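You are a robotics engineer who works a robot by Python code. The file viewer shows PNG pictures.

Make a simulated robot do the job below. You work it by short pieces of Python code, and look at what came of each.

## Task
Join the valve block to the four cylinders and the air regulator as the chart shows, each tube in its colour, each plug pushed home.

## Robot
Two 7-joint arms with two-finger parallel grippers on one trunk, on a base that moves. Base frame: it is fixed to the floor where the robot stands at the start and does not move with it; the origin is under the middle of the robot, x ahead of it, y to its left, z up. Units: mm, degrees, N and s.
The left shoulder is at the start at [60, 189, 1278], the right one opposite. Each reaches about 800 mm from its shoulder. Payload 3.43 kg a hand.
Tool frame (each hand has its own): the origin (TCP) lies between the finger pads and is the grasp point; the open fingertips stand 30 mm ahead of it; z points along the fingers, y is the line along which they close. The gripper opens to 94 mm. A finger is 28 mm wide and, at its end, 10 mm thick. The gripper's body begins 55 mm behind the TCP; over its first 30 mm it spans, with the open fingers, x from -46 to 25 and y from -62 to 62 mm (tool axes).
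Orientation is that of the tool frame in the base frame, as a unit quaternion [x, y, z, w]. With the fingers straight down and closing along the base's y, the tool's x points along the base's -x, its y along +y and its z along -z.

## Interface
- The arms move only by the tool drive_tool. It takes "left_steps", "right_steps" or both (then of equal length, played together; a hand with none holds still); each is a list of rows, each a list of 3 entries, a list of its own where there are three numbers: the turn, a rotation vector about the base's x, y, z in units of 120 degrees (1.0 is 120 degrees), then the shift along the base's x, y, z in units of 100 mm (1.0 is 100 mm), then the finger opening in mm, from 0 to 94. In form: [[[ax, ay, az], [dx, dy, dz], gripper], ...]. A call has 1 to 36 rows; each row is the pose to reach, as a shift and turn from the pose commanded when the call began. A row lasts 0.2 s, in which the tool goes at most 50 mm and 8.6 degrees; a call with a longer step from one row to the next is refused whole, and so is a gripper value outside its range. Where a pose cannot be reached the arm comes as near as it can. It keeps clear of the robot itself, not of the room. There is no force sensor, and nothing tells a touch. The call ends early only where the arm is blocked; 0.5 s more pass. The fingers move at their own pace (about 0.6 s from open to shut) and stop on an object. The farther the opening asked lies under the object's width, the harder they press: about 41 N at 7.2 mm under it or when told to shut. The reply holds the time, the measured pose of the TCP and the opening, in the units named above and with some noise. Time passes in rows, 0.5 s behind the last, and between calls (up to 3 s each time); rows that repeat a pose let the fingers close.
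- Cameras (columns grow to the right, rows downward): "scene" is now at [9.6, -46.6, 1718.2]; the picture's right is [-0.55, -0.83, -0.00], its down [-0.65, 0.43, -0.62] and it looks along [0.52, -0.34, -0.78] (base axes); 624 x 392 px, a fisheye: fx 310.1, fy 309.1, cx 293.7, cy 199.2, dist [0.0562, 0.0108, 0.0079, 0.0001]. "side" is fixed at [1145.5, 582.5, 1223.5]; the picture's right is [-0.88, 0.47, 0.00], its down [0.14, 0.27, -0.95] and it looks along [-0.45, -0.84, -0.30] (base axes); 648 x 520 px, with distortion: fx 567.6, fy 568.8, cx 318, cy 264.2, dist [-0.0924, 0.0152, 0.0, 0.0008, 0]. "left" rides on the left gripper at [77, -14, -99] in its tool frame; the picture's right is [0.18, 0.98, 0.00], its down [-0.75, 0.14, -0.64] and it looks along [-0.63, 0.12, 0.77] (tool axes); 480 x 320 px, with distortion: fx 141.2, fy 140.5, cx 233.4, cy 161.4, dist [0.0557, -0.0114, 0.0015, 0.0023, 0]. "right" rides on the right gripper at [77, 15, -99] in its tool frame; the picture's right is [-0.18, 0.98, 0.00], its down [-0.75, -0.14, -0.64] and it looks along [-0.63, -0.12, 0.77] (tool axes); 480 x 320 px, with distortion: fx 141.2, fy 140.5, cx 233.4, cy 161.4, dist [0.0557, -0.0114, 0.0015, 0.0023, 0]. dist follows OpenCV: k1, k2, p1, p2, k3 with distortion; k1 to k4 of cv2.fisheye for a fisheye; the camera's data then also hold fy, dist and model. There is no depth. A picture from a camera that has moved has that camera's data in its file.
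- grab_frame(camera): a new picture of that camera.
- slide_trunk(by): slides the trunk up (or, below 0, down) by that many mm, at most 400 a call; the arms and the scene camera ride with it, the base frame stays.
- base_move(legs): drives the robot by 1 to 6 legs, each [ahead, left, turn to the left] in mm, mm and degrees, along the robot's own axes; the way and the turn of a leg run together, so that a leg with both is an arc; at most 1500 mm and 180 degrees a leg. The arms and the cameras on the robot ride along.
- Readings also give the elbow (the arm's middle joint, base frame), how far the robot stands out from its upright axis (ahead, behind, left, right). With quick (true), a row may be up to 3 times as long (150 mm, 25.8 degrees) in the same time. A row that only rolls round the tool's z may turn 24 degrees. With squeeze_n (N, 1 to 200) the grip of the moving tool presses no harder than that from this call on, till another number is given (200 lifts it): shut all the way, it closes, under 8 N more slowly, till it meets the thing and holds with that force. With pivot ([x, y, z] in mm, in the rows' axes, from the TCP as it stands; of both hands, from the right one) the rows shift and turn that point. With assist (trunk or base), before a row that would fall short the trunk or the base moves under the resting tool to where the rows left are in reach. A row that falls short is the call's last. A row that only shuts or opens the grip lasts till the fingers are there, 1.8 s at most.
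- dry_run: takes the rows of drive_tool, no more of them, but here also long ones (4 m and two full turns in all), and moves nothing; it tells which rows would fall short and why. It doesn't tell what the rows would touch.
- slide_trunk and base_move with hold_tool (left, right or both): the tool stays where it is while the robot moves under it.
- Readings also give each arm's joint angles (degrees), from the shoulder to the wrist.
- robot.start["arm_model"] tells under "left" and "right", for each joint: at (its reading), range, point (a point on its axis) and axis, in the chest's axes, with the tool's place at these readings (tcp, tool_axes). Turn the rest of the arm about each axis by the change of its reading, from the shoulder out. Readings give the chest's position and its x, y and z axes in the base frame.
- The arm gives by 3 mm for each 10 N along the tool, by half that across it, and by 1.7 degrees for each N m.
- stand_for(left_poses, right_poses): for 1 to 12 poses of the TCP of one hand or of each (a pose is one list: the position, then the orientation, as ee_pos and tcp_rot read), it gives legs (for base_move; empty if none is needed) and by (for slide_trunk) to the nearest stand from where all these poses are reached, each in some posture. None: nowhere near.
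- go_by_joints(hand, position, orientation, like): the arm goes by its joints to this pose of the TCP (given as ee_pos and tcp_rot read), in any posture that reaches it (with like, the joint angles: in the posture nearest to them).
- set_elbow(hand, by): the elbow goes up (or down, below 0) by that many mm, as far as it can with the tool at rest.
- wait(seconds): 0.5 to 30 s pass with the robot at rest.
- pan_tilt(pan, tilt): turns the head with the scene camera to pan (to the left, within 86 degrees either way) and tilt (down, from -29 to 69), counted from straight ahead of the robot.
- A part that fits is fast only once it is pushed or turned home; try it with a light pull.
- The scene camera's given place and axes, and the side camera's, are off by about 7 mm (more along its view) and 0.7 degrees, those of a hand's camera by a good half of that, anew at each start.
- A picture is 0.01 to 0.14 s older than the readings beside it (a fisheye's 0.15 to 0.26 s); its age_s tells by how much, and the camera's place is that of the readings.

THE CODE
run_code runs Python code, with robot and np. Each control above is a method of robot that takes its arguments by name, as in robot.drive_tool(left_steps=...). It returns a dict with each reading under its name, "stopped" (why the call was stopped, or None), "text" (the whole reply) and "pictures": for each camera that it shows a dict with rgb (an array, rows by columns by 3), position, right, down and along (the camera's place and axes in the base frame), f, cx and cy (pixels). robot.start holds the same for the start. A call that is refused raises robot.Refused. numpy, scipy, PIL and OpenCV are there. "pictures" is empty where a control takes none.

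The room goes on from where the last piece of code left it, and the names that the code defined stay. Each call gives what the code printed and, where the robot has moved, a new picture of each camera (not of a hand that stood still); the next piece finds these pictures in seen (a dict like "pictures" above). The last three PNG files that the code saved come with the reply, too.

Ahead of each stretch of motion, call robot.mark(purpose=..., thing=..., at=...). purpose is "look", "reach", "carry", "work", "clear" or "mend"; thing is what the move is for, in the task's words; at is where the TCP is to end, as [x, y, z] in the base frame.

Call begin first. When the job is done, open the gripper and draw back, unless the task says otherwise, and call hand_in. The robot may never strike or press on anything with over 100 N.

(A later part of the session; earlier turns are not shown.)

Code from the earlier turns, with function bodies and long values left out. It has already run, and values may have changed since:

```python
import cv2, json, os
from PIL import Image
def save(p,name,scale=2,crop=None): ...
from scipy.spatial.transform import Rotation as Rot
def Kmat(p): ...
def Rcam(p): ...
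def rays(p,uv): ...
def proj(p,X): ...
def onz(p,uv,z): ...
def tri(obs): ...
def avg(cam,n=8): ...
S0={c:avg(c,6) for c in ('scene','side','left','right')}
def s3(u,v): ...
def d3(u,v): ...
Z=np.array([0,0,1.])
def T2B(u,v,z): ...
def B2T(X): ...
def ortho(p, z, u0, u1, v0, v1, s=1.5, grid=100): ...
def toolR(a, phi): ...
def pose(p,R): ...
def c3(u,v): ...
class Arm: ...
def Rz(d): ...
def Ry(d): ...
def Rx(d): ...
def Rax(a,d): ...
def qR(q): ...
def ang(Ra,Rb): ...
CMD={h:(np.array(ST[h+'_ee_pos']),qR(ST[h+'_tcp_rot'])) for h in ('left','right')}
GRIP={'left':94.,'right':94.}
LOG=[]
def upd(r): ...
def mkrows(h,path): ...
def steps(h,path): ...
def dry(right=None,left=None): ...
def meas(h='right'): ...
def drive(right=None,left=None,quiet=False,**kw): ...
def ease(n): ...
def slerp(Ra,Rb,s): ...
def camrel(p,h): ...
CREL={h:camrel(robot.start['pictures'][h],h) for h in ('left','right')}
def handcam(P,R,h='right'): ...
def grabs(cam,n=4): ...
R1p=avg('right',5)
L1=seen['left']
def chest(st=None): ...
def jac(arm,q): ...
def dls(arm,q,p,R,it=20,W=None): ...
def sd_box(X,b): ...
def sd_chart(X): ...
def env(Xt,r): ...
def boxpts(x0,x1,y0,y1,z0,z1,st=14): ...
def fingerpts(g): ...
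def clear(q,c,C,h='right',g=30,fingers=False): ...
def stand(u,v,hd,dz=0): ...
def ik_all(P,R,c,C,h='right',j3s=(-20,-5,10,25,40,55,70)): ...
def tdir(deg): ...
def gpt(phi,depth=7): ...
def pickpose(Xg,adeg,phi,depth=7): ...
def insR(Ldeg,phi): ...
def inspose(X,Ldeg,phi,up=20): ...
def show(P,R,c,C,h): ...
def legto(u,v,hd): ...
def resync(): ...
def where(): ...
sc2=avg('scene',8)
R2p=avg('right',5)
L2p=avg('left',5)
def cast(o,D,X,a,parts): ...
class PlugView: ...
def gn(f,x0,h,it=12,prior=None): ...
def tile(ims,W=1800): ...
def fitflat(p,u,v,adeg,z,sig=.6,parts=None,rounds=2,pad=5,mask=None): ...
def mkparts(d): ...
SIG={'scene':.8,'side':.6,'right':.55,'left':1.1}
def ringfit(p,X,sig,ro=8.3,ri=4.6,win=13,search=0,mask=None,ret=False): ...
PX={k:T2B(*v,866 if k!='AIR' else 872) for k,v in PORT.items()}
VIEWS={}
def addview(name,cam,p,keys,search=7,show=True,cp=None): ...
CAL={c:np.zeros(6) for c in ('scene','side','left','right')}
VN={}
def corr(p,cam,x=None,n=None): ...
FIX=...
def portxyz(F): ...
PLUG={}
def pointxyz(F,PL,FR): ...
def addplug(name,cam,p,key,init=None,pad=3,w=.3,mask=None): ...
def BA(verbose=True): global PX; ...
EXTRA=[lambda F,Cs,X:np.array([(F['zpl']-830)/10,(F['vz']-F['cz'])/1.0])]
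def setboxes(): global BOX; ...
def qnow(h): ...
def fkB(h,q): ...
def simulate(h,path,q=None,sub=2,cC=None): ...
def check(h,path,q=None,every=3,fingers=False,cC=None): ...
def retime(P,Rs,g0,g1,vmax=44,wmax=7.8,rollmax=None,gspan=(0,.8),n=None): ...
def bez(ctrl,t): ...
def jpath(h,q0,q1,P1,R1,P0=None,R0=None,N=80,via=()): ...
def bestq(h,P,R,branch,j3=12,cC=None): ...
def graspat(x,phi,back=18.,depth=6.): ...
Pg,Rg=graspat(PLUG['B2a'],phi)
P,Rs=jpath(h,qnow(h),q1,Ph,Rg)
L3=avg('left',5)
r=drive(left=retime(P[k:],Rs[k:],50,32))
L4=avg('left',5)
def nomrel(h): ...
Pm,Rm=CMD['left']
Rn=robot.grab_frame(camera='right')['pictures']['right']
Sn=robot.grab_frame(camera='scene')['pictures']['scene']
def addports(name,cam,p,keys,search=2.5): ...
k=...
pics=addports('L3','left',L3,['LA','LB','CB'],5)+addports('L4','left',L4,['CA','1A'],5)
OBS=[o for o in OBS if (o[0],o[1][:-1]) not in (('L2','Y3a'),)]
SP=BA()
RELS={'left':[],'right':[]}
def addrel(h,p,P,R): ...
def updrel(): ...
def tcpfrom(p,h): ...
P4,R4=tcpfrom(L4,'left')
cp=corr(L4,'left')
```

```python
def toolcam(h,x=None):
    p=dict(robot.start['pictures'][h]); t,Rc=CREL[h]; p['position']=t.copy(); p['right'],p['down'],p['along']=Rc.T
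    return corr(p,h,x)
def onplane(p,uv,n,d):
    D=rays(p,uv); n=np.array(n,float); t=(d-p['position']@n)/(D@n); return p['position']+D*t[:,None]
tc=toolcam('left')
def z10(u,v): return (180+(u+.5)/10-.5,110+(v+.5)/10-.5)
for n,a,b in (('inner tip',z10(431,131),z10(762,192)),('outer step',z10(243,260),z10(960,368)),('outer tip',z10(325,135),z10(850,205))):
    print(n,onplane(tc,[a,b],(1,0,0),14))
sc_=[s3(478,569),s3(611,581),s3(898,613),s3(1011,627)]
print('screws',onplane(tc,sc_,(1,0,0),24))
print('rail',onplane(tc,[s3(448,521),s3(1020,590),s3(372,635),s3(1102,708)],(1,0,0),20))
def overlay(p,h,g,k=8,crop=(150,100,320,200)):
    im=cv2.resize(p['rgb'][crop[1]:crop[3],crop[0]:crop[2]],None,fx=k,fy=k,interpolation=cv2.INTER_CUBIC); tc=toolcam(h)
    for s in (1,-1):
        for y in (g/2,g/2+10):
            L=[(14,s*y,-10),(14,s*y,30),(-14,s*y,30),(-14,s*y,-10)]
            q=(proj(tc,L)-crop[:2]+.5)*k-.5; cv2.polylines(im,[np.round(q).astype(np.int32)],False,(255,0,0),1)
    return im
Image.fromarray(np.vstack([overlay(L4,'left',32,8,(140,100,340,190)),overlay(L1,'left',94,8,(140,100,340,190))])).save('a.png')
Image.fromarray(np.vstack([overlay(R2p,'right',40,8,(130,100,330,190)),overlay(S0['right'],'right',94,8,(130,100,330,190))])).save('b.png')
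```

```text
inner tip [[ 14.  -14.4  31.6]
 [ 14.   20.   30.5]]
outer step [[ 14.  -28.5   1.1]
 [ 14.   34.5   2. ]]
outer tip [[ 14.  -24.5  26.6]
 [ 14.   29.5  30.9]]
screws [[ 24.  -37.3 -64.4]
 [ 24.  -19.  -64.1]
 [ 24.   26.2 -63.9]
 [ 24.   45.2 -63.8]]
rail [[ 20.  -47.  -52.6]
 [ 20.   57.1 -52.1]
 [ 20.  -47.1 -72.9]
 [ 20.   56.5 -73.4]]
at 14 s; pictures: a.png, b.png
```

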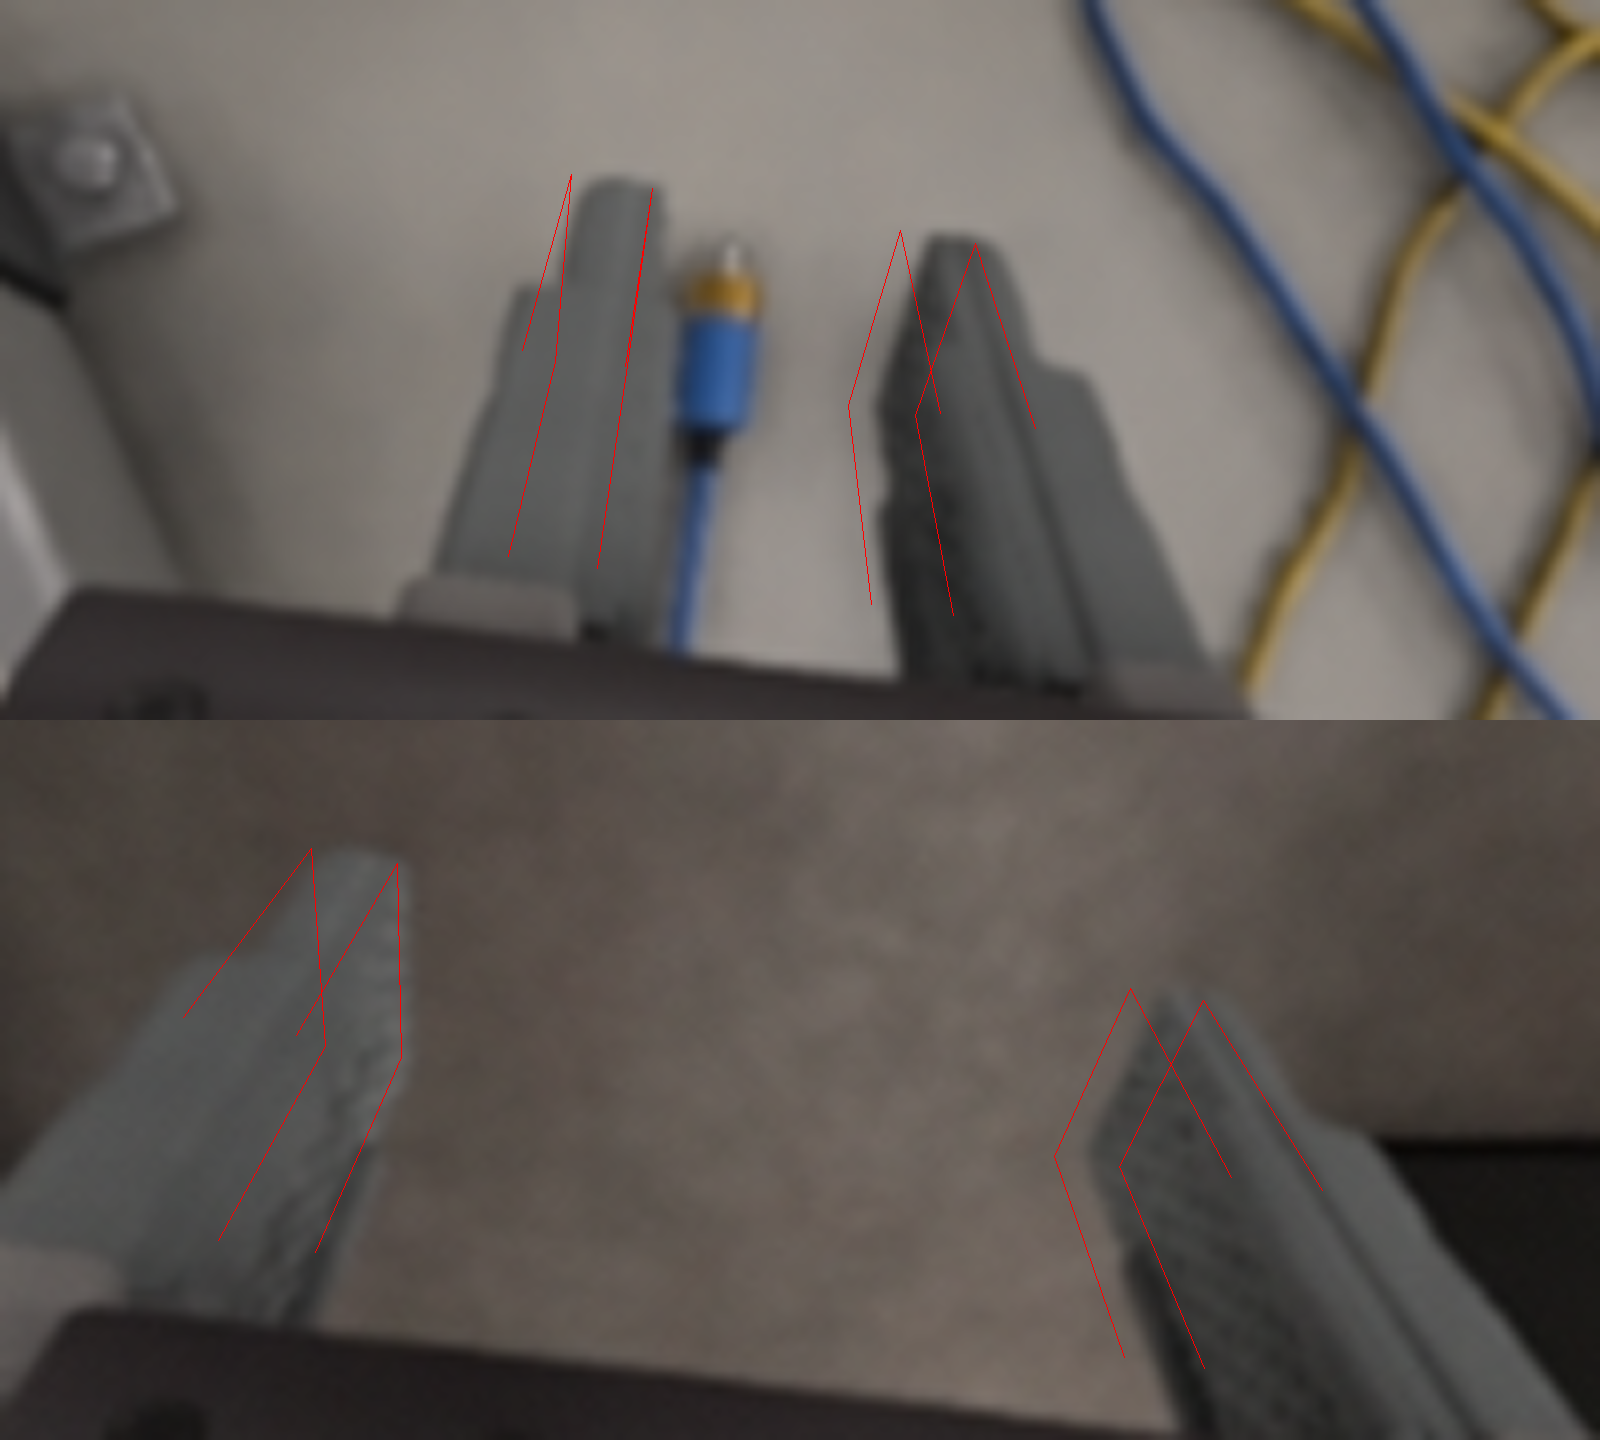

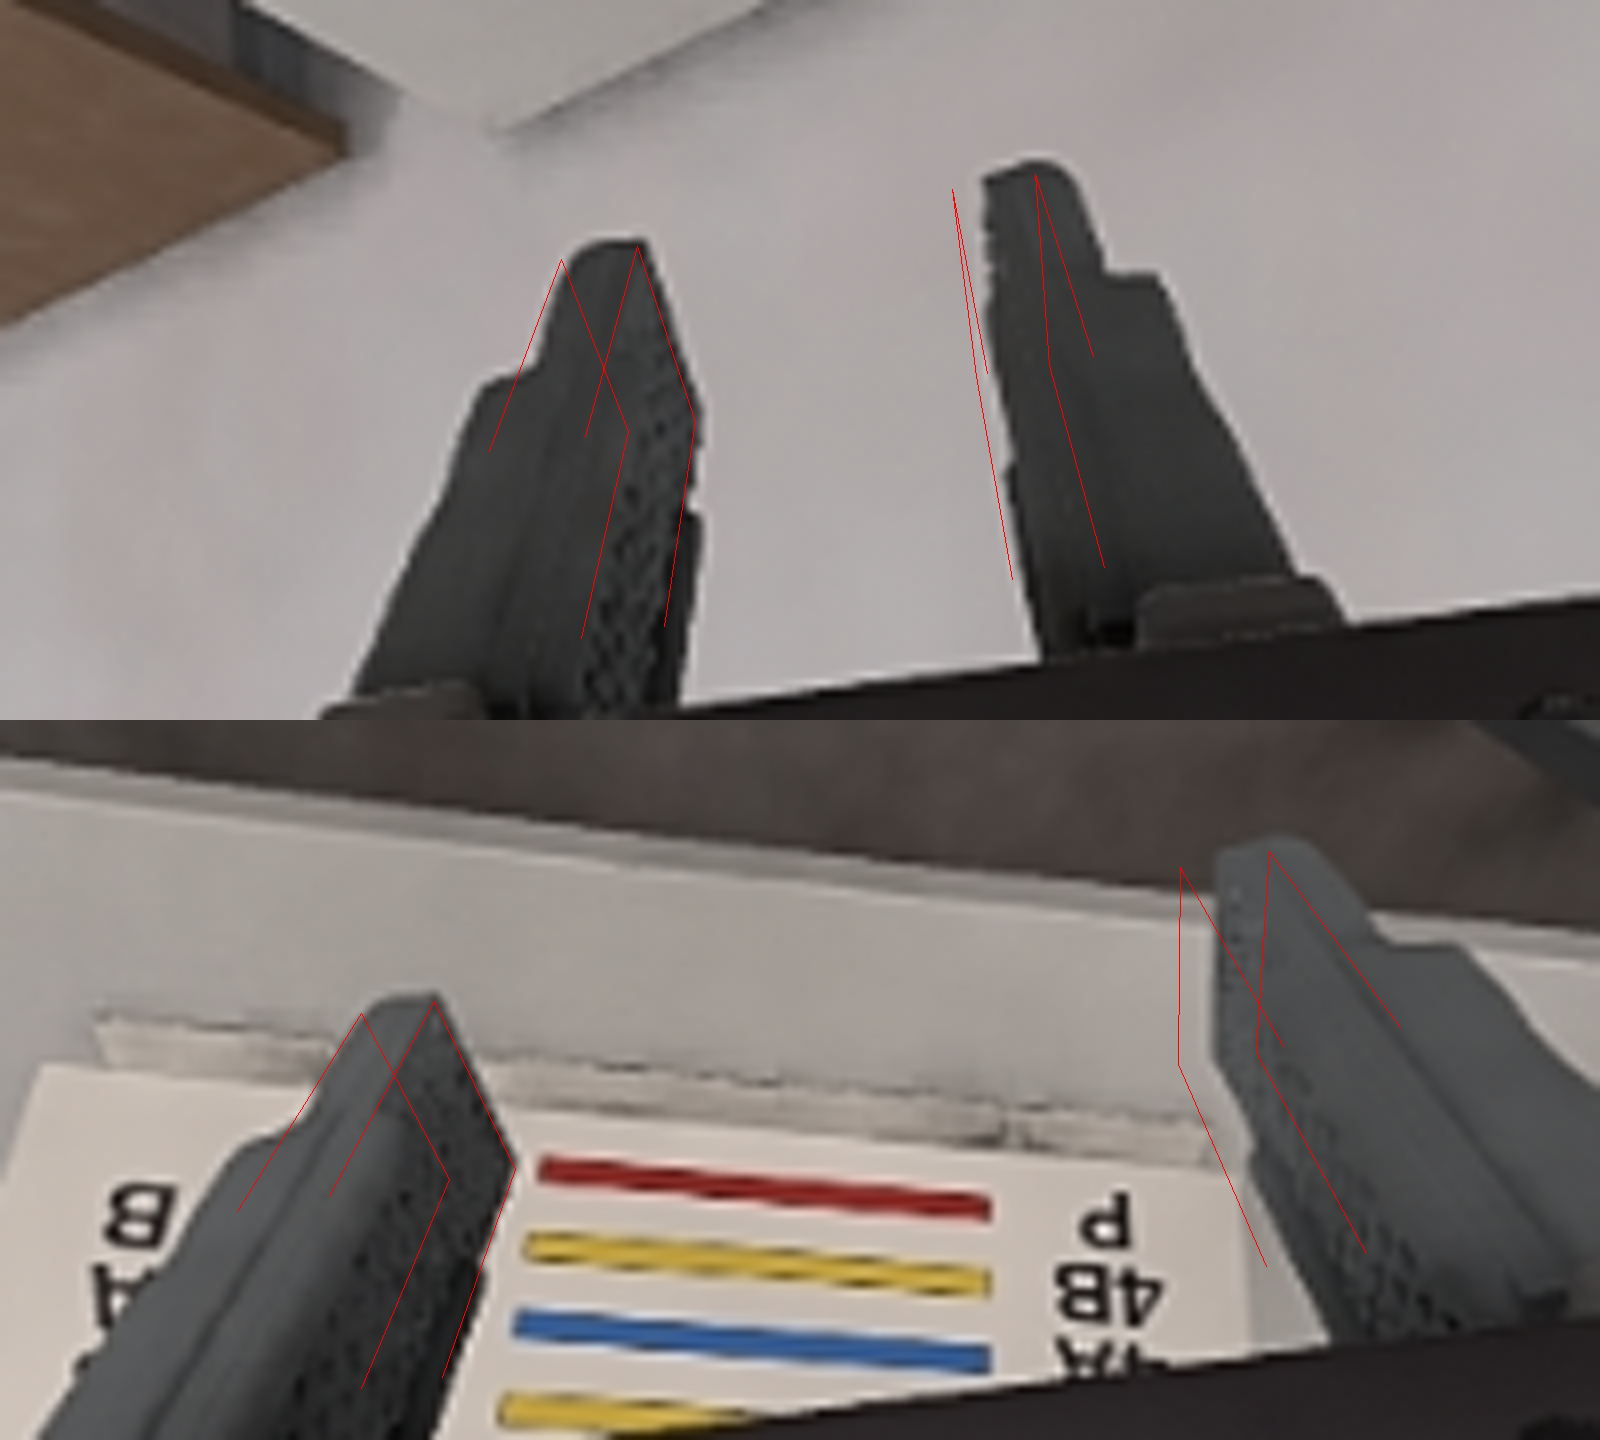

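```python
FIX.update(dg=1.4,tz=30.,fw=14.,sx=24.,sz=-64.,sy1=22.6,sy2=41.)
def z8(u,v,x0): return (x0+(u+.5)/8-.5,100+(v+.5)/8-.5)
TOBS={'left':[(32,-1,1,z8(666,186,140)),(32,1,1,z8(928,234,140)),(32,1,-1,z8(877,405,140)),(94,-1,1,z8(410,142,140)),(94,-1,-1,z8(412,338,140)),(94,1,1,z8(1166,268,140)),(94,1,-1,z8(1088,432,140))],
 'right':[(40,-1,1,z8(645,240,130)),(40,-1,-1,z8(702,408,130)),(40,1,1,z8(982,179,130)),(94,-1,1,z8(438,273,130)),(94,-1,-1,z8(516,443,130)),(94,1,1,z8(1218,132,130)),(94,1,-1,z8(1214,336,130))]}
SCR={'left':sc_,'right':[s3(406,641),s3(523,627),s3(832,591),s3(983,577)]}
def toolres(F,Cs,X):
    r=[(F['tz']-30)/.5,(F['fw']-14)/.5,(F['dg']-1.4)/1,(F['sx']-24)/5]
    for h in TOBS:
        tc=toolcam(h,Cs[h])
        r+=list(((proj(tc,[(sx*F['fw'],sy*(g/2+F['dg']),F['tz']) for g,sy,sx,uv in TOBS[h]])-np.array([o[3] for o in TOBS[h]]))/.45).ravel())
        r+=list(((proj(tc,[(F['sx'],y,F['sz']) for y in (-F['sy2'],-F['sy1'],F['sy1'],F['sy2'])])-np.array(SCR[h]))/.8).ravel())
    return np.array(r)
CREL['left']=(np.array([77.,-14.2,-99.4]),CREL['left'][1]); CREL['right']=(np.array([77.,14.8,-99.4]),CREL['right'][1])
EXTRA.append(toolres)
SP=BA(); print(PLUG['B2a'],SP['B2a']); print(toolres(FIX,CAL,None).round(1)); print({k:np.round(v,2).tolist() for k,v in VN.items()})
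```

```text
vu 394.89(0.68) vv -1.50(0.87) vz 870.46(0.89) yaw -0.44(0.11) sv 44.31(0.21) su 59.81(0.32) cl 130.27(0.40) cz 870.08(0.87) Lu 503.00(0.76) Lv 268.30(0.67) Cu 382.59(0.59) Cv 269.52(0.55) Su 498.70(1.21) Sv -334.14(1.47) Tu 378.97(0.91) Tv -282.45(1.34) Au 526.23(4.10) Av -91.12(1.40) Az 872.84(5.39) zpl 826.54(0.83) dg 1.06(0.21) tz 29.96(0.46) fw 13.70(0.15) sx 24.52(0.68) sz -64.18(0.69) sy1 21.82(0.33) sy2 39.93(0.54)
scene [-1.3, -2.36, -12.87, -0.08, -0.03, 0.34] [2.99, 3.2, 1.69, 0.17, 0.16, 0.11]
side [-1.02, 1.71, -0.39, -0.03, -0.3, -0.01] [1.62, 1.07, 1.35, 0.05, 0.09, 0.08]
left [-4.39, 2.06, -1.4, -0.16, 0.11, 0.26] [0.26, 0.37, 0.73, 0.1, 0.08, 0.08]
right [-0.59, 1.73, 2.8, -0.01, -0.01, 0.23] [0.24, 0.39, 0.75, 0.12, 0.08, 0.09]
rms {'sd': 0.09, 'sc2': 0.12, 'R2': 0.12, 'R1': 0.06, 'sc1': 0.13, 'L0': 0.08, 'R0': 0.11, 'L3': 0.08, 'L4': 0.08, 'L2': 0.08}
bad []
[ 237.4  268.6 -123. ] [0.5 0.5 1. ]
[-0.1 -0.6 -0.3  0.1  0.1  0.4  1.3 -0.4  0.2 -0.  -0.2  0.2  0.  -0.9 -0.4  0.6 -0.8  1.  -0.6 -0.7  0.2 -0.1  0.3  0.2 -0.4  0.1 -0.1 -0.6  0.1  1.5  0.6
 -0.6  0.2  0.2  0.6 -0.2  0.1  0.4 -0.8 -1.  -0.1  0.4 -0.  -0.  -0.   0.2 -0.4 -0.1]
{'sc2': [-0.01, -0.06, -0.01, 0.03, -0.01, 0.04], 'R2': [-0.01, -0.05, -0.07, 0.03, -0.01, 0.01], 'R1': [-0.0, 0.07, 0.06, -0.05, -0.03, 0.03], 'sc1': [0.0, 0.04, -0.02, -0.03, 0.0, -0.03], 'L0': [0.01, 0.01, 0.02, 0.0, 0.01, -0.01], 'R0': [0.04, -0.02, -0.04, 0.01, 0.03, -0.01], 'L3': [0.15, 0.18, 0.34, -0.11, 0.07, 0.05], 'L4': [-0.05, -0.09, -0.2, 0.03, 0.01, -0.06], 'L2': [-0.09, -0.11, -0.19, 0.08, -0.08, 0.01]}
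at 14 s; pictures: none, as the robot has not moved
```

```python
setboxes()
def gpt(phi,depth=5.8):
    c,s=np.cos(np.radians(phi)),np.sin(np.radians(phi)); return np.array([-13.7+depth*c,0,30-depth*s])
def graspat(x,phi,back=None,depth=5.8,z=None):
    if back is None: back=max(17.,27.4*np.sin(np.radians(phi))+2.6)
    Xg=T2B(x[0],x[1],z or FIX['zpl'])-back*tdir(x[2]); R=toolR(tdir(x[2]),phi); return Xg-R@gpt(phi,depth),R
def line(h,P1,R1,g1,n=None,ctrl=None,vmax=30,g0=None,P0=None,R0=None,gspan=(0,.8)):
    if P0 is None: P0,R0=CMD[h]
    ts=np.linspace(0,1,40); cp=[P0]+(ctrl or [])+[P1]
    return retime([bez(cp,t) for t in ts],[slerp(R0,R1,t) for t in ts],GRIP[h] if g0 is None else g0,g1,vmax=vmax,n=n,gspan=gspan)
FIX['zpl']=826.8
Pg,Rg=graspat(PLUG['B2a'],43)
path=line('left',Pg,Rg,28,n=5,ctrl=[Pg+25*Z]); Q=check('left',path,every=2,fingers=True)
r=drive(left=path); L5=avg('left',5); sd5=avg('side',3)
P5,R5=tcpfrom(L5,'left'); print('cam-derived err',B2T(P5)-B2T(Pg),ang(R5,Rg))
pics=[addplug('L5','left',L5,'B2a',pad=3)]
pics+=addports('L5','left',L5,['CA'])
for k in ('Y4a','Y4b'): pics.append(addplug('L5','left',L5,k,pad=3))
pics.append(overlay(L5,'left',30,8,(190,105,290,185)))
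Image.fromarray(tile(pics)).save('a.png'); save(sd5,'b.png',6,(290,260,450,390))
```

```text
0 [259. 305. 905.] [ 4 67 21 86 49 50  6] e 0.000 clr 54 table
2 [256. 298. 872.] [ 3 73 21 81 50 50  5] e 0.000 clr 22 table
4 [256. 297. 851.] [ 3 78 21 77 50 50  5] e 0.000 clr 1 table
rows 5 min clr 1 table at 4 max e 0.000 max dq [1. 3. 0. 3. 1. 0. 0.] steps 18.4 0.1
left T [255.2 297.2 852.9] err(uvz) [-0.69, 0.2, 1.42] ang 0.10 w 29.0 q [3.2, 76.9, 21.4, 77.4, 50.8, 49.6, 4.4] chest z 1280.6
cam-derived err [-0.9  0.2  0.7] 0.07145696105606066
L5 B2a [ 236.3  268.6 -123.3] e 3.0
L5 CA outside
L5 Y4a [142.6 185.2 -60.3] e 3.3
L5 Y4b [ 99.2 159.  -65.3] e 3.4
at 15 s; pictures: scene, left, side, a.png, b.png
```

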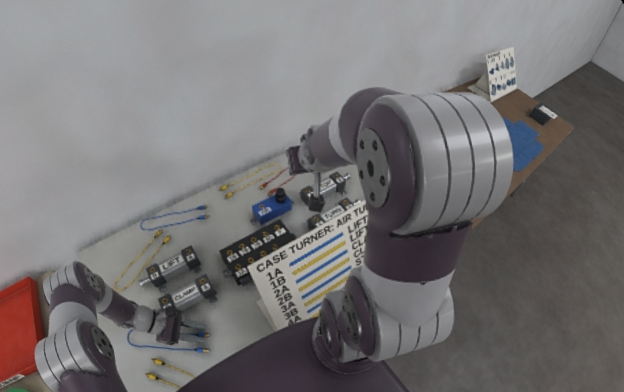

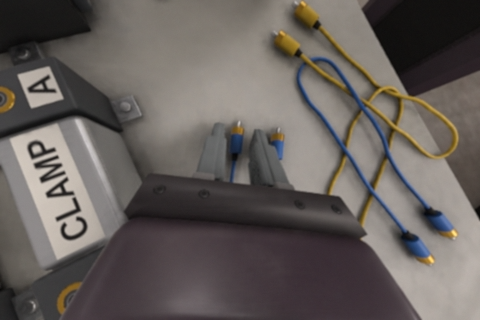

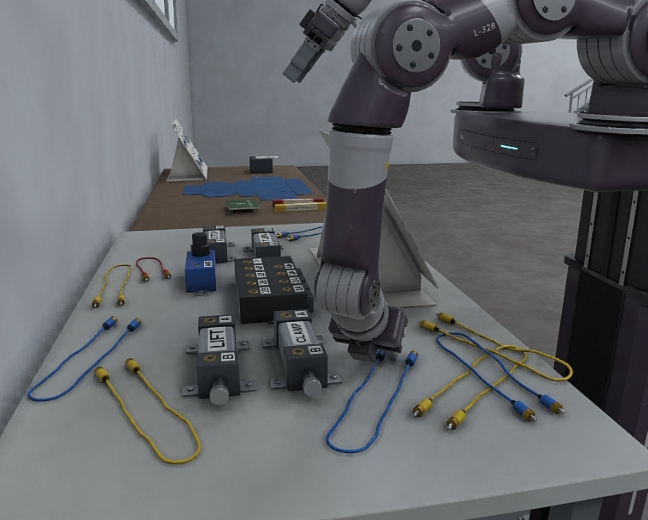

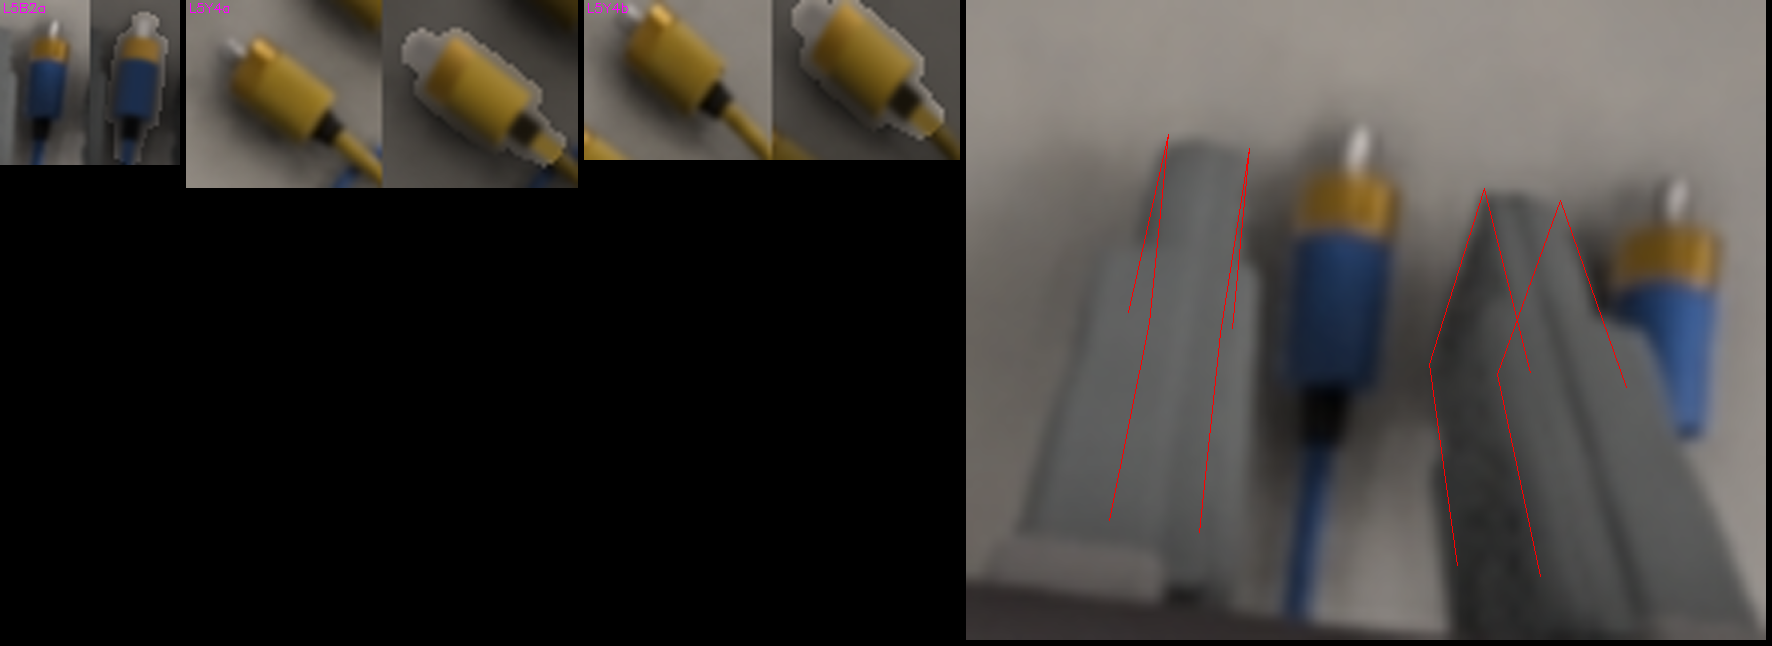

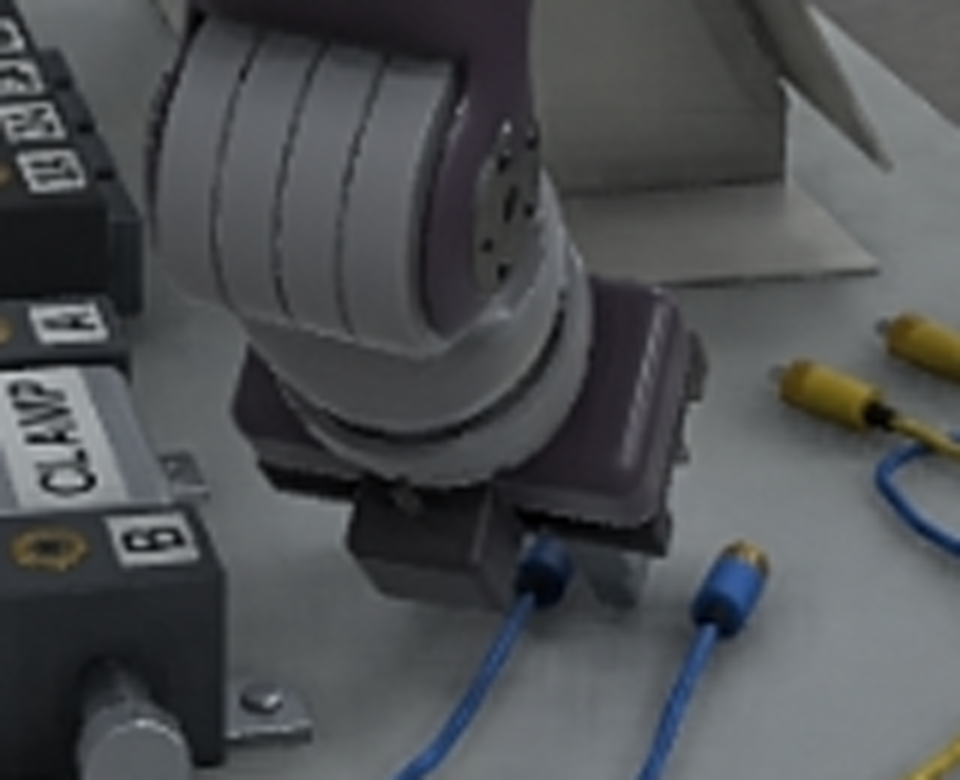

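```python
SP=BA(False); print(PLUG['B2a'],FIX['zpl'],VN['L5'].round(2).tolist())
def intool(X,a,P,R):
    Xt=R.T@(X-P); at=R.T@a; return Xt,at
def truepose(name):
    cam,p=VIEWS[name]; return tcpfrom(corr(p,cam,np.zeros(6),VN.get(name)),cam)
P5,R5=truepose('L5'); Xt,at=intool(T2B(*PLUG['B2a'][:2],FIX['zpl']),tdir(PLUG['B2a'][2]),P5,R5)
def descr(Xt,at):
    phi=np.degrees(np.arctan2(at[0],at[2])); n=np.array([-np.cos(np.radians(phi)),0,np.sin(np.radians(phi))])
    lo=np.array([-13.7,0,30])-Xt; fr=np.array([13.7,0,30])-Xt
    return 'face %s phi %.1f yaw %.1f depth %.1f foot s %.1f front corner s %.1f'%(np.round(Xt,2).tolist(),phi,np.degrees(np.arcsin(at[1])),lo@n,lo@at,fr@at)
print(descr(Xt,at))
Pc,Rc=CMD['left']
r=drive(left=[(Pc,Rc,0)]); L6=avg('left',5)
P6,R6=tcpfrom(L6,'left'); print(B2T(P6)-B2T(Pc),ang(R6,Rc))
def handdir(phi,yaw): return np.array([np.sin(np.radians(phi))*np.cos(np.radians(yaw)),np.sin(np.radians(yaw)),np.cos(np.radians(phi))*np.cos(np.radians(yaw))])
def fithand(p,h,Xt,at,pad=3,free=False):
    tc=toolcam(h); tc['rgb']=p['rgb']; tc['rgbf']=p.get('rgbf',p['rgb'])
    phi=np.degrees(np.arctan2(at[0],at[2])); n=np.array([-np.cos(np.radians(phi)),0,np.sin(np.radians(phi))]); a0=handdir(phi,0)
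    def un(x): return Xt*[1,0,1]+a0*x[0]+np.array([0,x[1],0])+(n*x[3] if free else 0),handdir(phi+(x[4] if free else 0),x[2])
    x=np.array([0,Xt[1],np.degrees(np.arcsin(at[1]))]+([0,0] if free else []))
    for k in range(2):
        pv=PlugView(tc,*un(x),SIG[h],pad=pad+(1-k)); x,r,s_=gn(lambda x:pv.res(*un(x)),x,[.4,.4,1.]+([1.,2.] if free else []))
    X,a=un(x); print('in hand',descr(X,a),'x',x.round(2).tolist(),'e %.1f'%np.sqrt((r*r).mean()))
    return X,a,pv.pic(X,a,k=8)
Xh,ah,pic=fithand(L6,'left',Xt,at); _,_,pic2=fithand(L6,'left',Xt,at,free=True)
Image.fromarray(tile([pic,pic2,overlay(L6,'left',14,8,(190,105,290,185))])).save('a.png')
```

```text
[ 236.9  268.6 -123.1] 827.0442136375096 [-0.34, 0.09, 0.01, -0.0, -0.05, -0.05]
face [4.79, 0.09, 41.93] phi 43.0 yaw 0.2 depth 5.4 foot s -21.3 front corner s -2.7
left T [255.3 297.5 853.1] err(uvz) [-0.59, 0.54, 1.62] ang 0.07 w 11.6 q [3.2, 76.9, 21.4, 77.4, 50.7, 49.6, 4.5] chest z 1280.6
[-0.7  0.5  0.9] 0.062143679035602896
in hand face [4.97, -1.03, 42.12] phi 43.0 yaw -0.5 depth 5.4 foot s -21.6 front corner s -2.9 x [0.27, -1.03, -0.5] e 4.2
in hand face [4.05, -0.27, 44.92] phi 46.3 yaw 0.6 depth 1.5 foot s -23.1 front corner s -3.3 x [1.69, -0.27, 0.59, 2.58, 3.37] e 4.2
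at 16 s; pictures: scene, left, side, a.png
```

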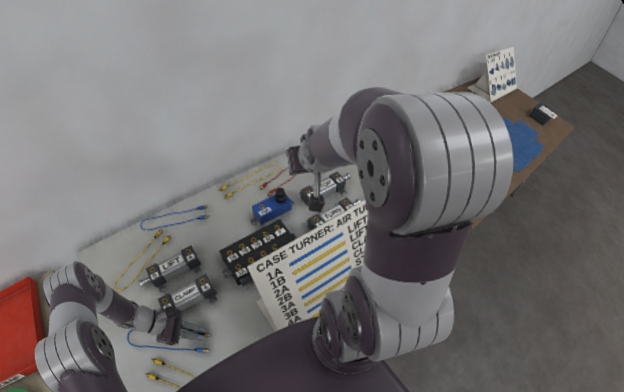

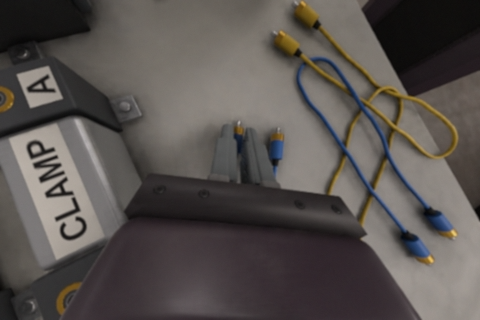

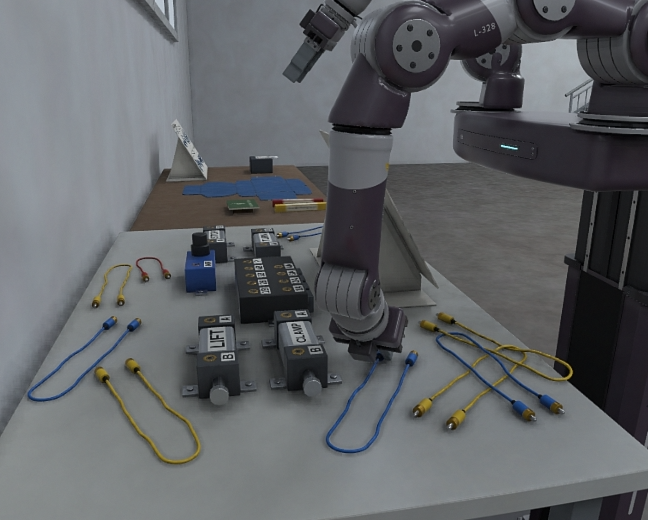

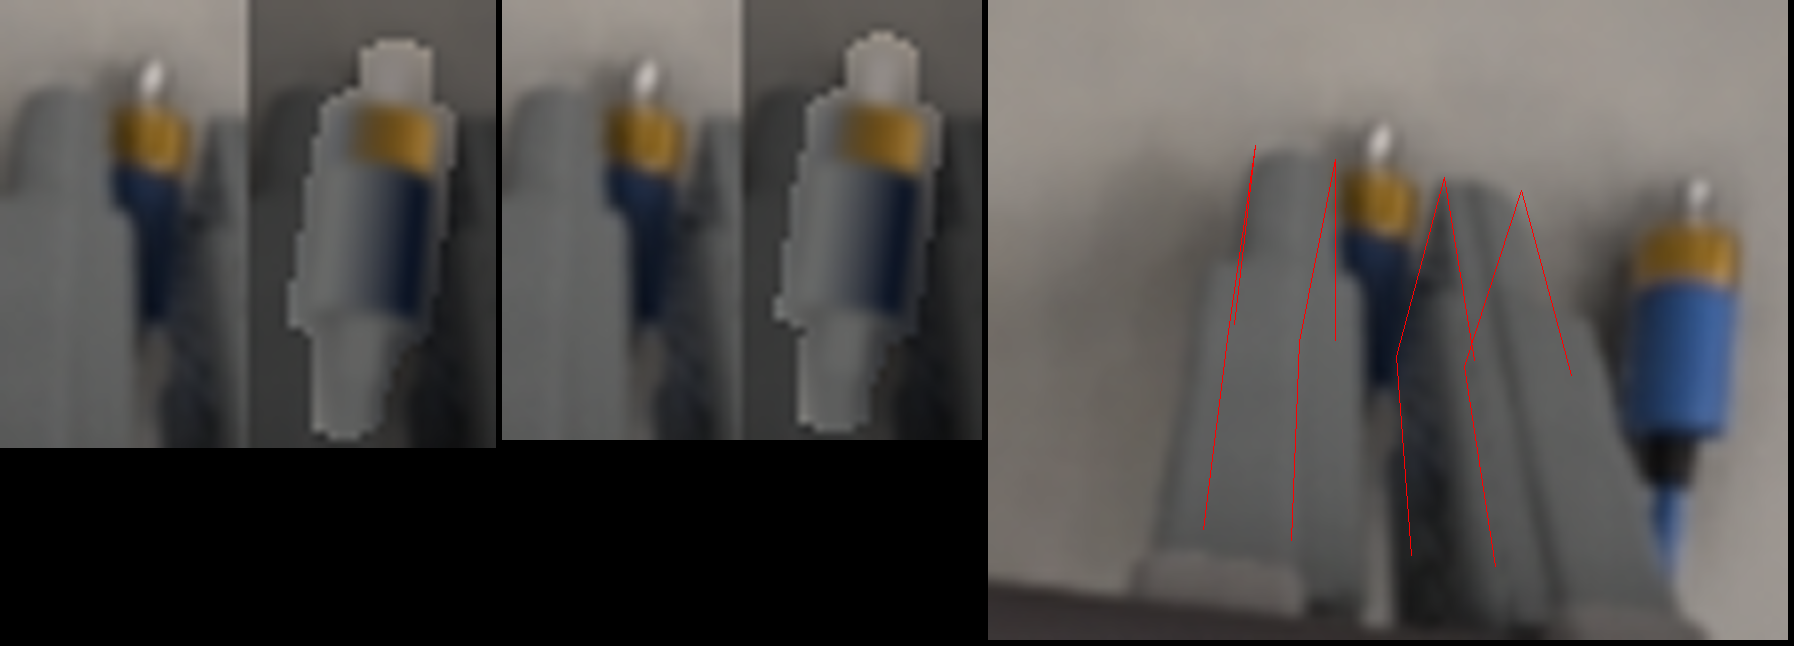

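```python
from scipy.spatial import ConvexHull
def fingermask(h,g=13.6):
    tc=toolcam(h); m=np.zeros((320*4,480*4),np.uint8); s=-1 if h=='left' else 1
    for (y0,y1,z0,z1,fw) in ((g/2,g/2+10,0,30,13.7),(g/2-.6,g/2+20,-50,1.5,14.5)):
        q=proj(tc,[(x,s*y,z) for x in (-fw,fw) for y in (y0,y1) for z in (z0,z1)]); q=q[ConvexHull(q).vertices]
        cv2.fillPoly(m,[np.round((q+.5)*4-.5).astype(np.int32)],1)
    m=cv2.dilate(m,cv2.getStructuringElement(cv2.MORPH_ELLIPSE,(11,11)))
    return cv2.resize(m.astype(np.float32),(480,320),interpolation=cv2.INTER_AREA)<.5
def fithand(p,h,Xt,at,pad=3,free=False,extra=None):
    tc=toolcam(h); tc['rgb']=p['rgb']; tc['rgbf']=p.get('rgbf',p['rgb']); M=fingermask(h)
    if extra is not None: M=M&extra
    phi=np.degrees(np.arctan2(at[0],at[2])); n=np.array([-np.cos(np.radians(phi)),0,np.sin(np.radians(phi))]); a0=handdir(phi,0)
    def un(x): return Xt*[1,0,1]+a0*x[0]+np.array([0,x[1],0])+(n*x[2] if free else 0),handdir(phi+(x[3] if free else 0),0)
    x=np.array([0,0.]+([0,0] if free else []))
    for k in range(2):
        pv=PlugView(tc,*un(x),SIG[h],pad=pad+(1-k),mask=M,bgord=3); x,r,s_=gn(lambda x:np.r_[pv.res(*un(x)),x[1]*8],x,[.4,.4]+([1.,2.] if free else []))
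    X,a=un(x); print('in hand',descr(X,a),'x',x.round(2).tolist(),'e %.1f'%np.sqrt((r*r).mean()))
    return X,a,pv.pic(X,a,k=8)
Xh,ah,pic=fithand(L6,'left',Xt,at)
HOLD=(Xt*[1,0,1],handdir(43.0,0))
def above(port,L,hgt,hold=None):
    Xt,at=hold or HOLD; phi=np.degrees(np.arctan2(at[0],at[2])); R=insR(L,phi)
    X=PX[port] if isinstance(port,str) else port
    return X+hgt*Z-R@Xt,R
def sm(t,a=0,b=1):
    x=np.clip((t-a)/(b-a),0,1); return x*x*(3-2*x)*.6+x*.4
def opath(h,q1,P1,R1,ctrl,span=(0,1),N=121,via=(),q0=None,P0=None,R0=None):
    if P0 is None: P0,R0=CMD[h]
    _,Ro=jpath(h,qnow(h) if q0 is None else q0,q1,P1,R1,P0,R0,N=201,via=via); ts=np.linspace(0,1,N); Rs=[]
    for t in ts:
        s=sm(t,*span)*200; i=min(199,int(s)); Rs.append(slerp(Ro[i],Ro[i+1],s-i))
    return [bez([P0]+ctrl+[P1],t) for t in ts],Rs
h='left'; P1,R1=above('2A',88,32); q1=bestq(h,P1,R1,1,j3=20); print(q1,B2T(P1))
P,Rs=opath(h,q1,P1,R1,[T2B(252,292,960),T2B(280,200,985),T2B(362,85,985)],span=(.08,.97))
path=retime(P,Rs,0,0); Q=check(h,path,every=2,fingers=True); print(dry(left=path)['text'])
Image.fromarray(pic).save('a.png')
```

```text
in hand face [4.88, -0.39, 42.03] phi 43.0 yaw 0.0 depth 5.4 foot s -21.5 front corner s -2.8 x [0.13, -0.39] e 3.5
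[ -26.3   65.7   20.    71.8   88.    38.5 -146. ] [365.7  68.4 936.8]
0 [256. 296. 866.] [ 3 74 22 79 51 50  5] e 0.000 clr 15 table
2 [259. 278. 914.] [ 0 64 24 87 54 49 -5] e 0.000 clr 62 table
4 [267. 259. 937.] [ -3  58  26  89  58  47 -19] e 0.000 clr 83 table
6 [275. 239. 950.] [ -6  54  28  89  62  46 -33] e 0.000 clr 86 Ccyl
8 [284. 219. 960.] [ -9  51  31  88  66  45 -47] e 0.000 clr 83 Ccyl
10 [294. 198. 966.] [-12  49  32  86  69  44 -60] e 0.000 clr 80 Ccyl
12 [305. 178. 970.] [-15  47  34  83  72  43 -73] e 0.000 clr 78 chart
14 [316. 157. 972.] [-17  47  36  80  74  43 -86] e 0.000 clr 72 chart
16 [328. 136. 971.] [-20  47  38  75  76  42 -99] e 0.000 clr 70 valve
18 [340. 114. 968.] [ -22   48   40   70   78   41 -112] e 0.000 clr 64 valve
20 [353.  93. 961.] [ -24   50   41   63   80   40 -125] e 0.000 clr 58 valve
22 [364.  73. 946.] [ -26   55   42   56   81   39 -136] e 0.000 clr 44 valve
23 [366.  68. 937.] [ -26   57   42   54   81   39 -138] e 0.000 clr 35 valve
rows 24 min clr 15 table at 0 max e 0.000 max dq [2. 6. 1. 5. 2. 1. 7.] steps 29.7 7.4
every row is in reach
at 16 s; pictures: scene, side, a.png
```

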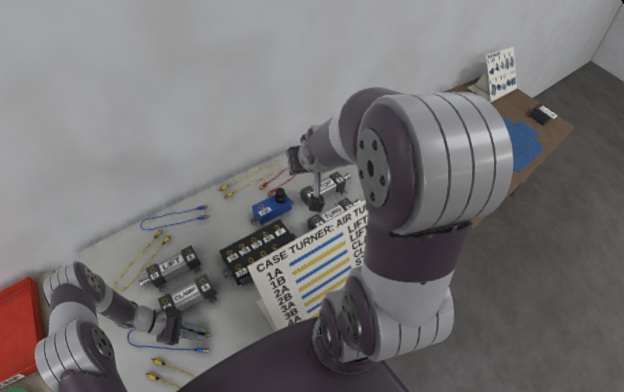

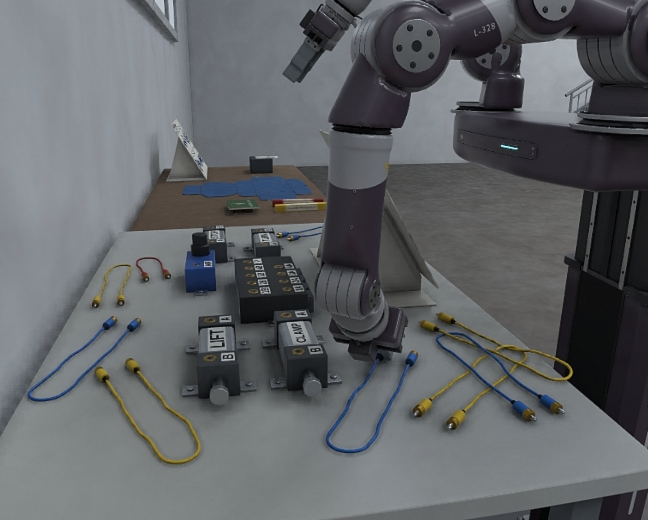

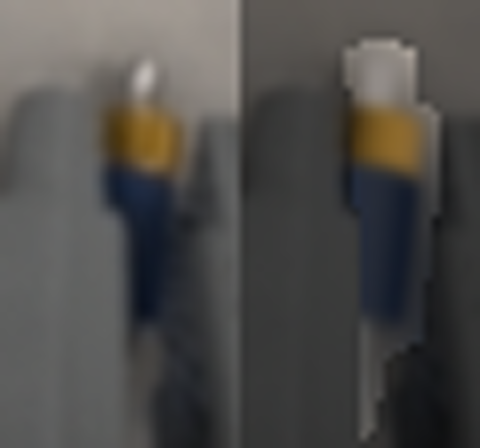

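```python
robot.mark(purpose='carry',thing='blue tube, first plug to valve port 2A',at=above('2A',88,0)[0].tolist())
k=72
r=drive(left=retime(P[:k+1],Rs[:k+1],0,0)); L7=avg('left',4); sd7=avg('side',2)
save(L7,'a.png',3); save(sd7,'b.png',3,(130,180,600,480))
```

```text
left T [313.  159.5 971.2] err(uvz) [-1.57, -0.35, -0.3] ang 0.25 w 12.1 q [-17.0, 47.2, 33.6, 83.2, 74.7, 42.3, -85.8] chest z 1280.6
at 20 s; pictures: scene, left, side, a.png, b.png
```

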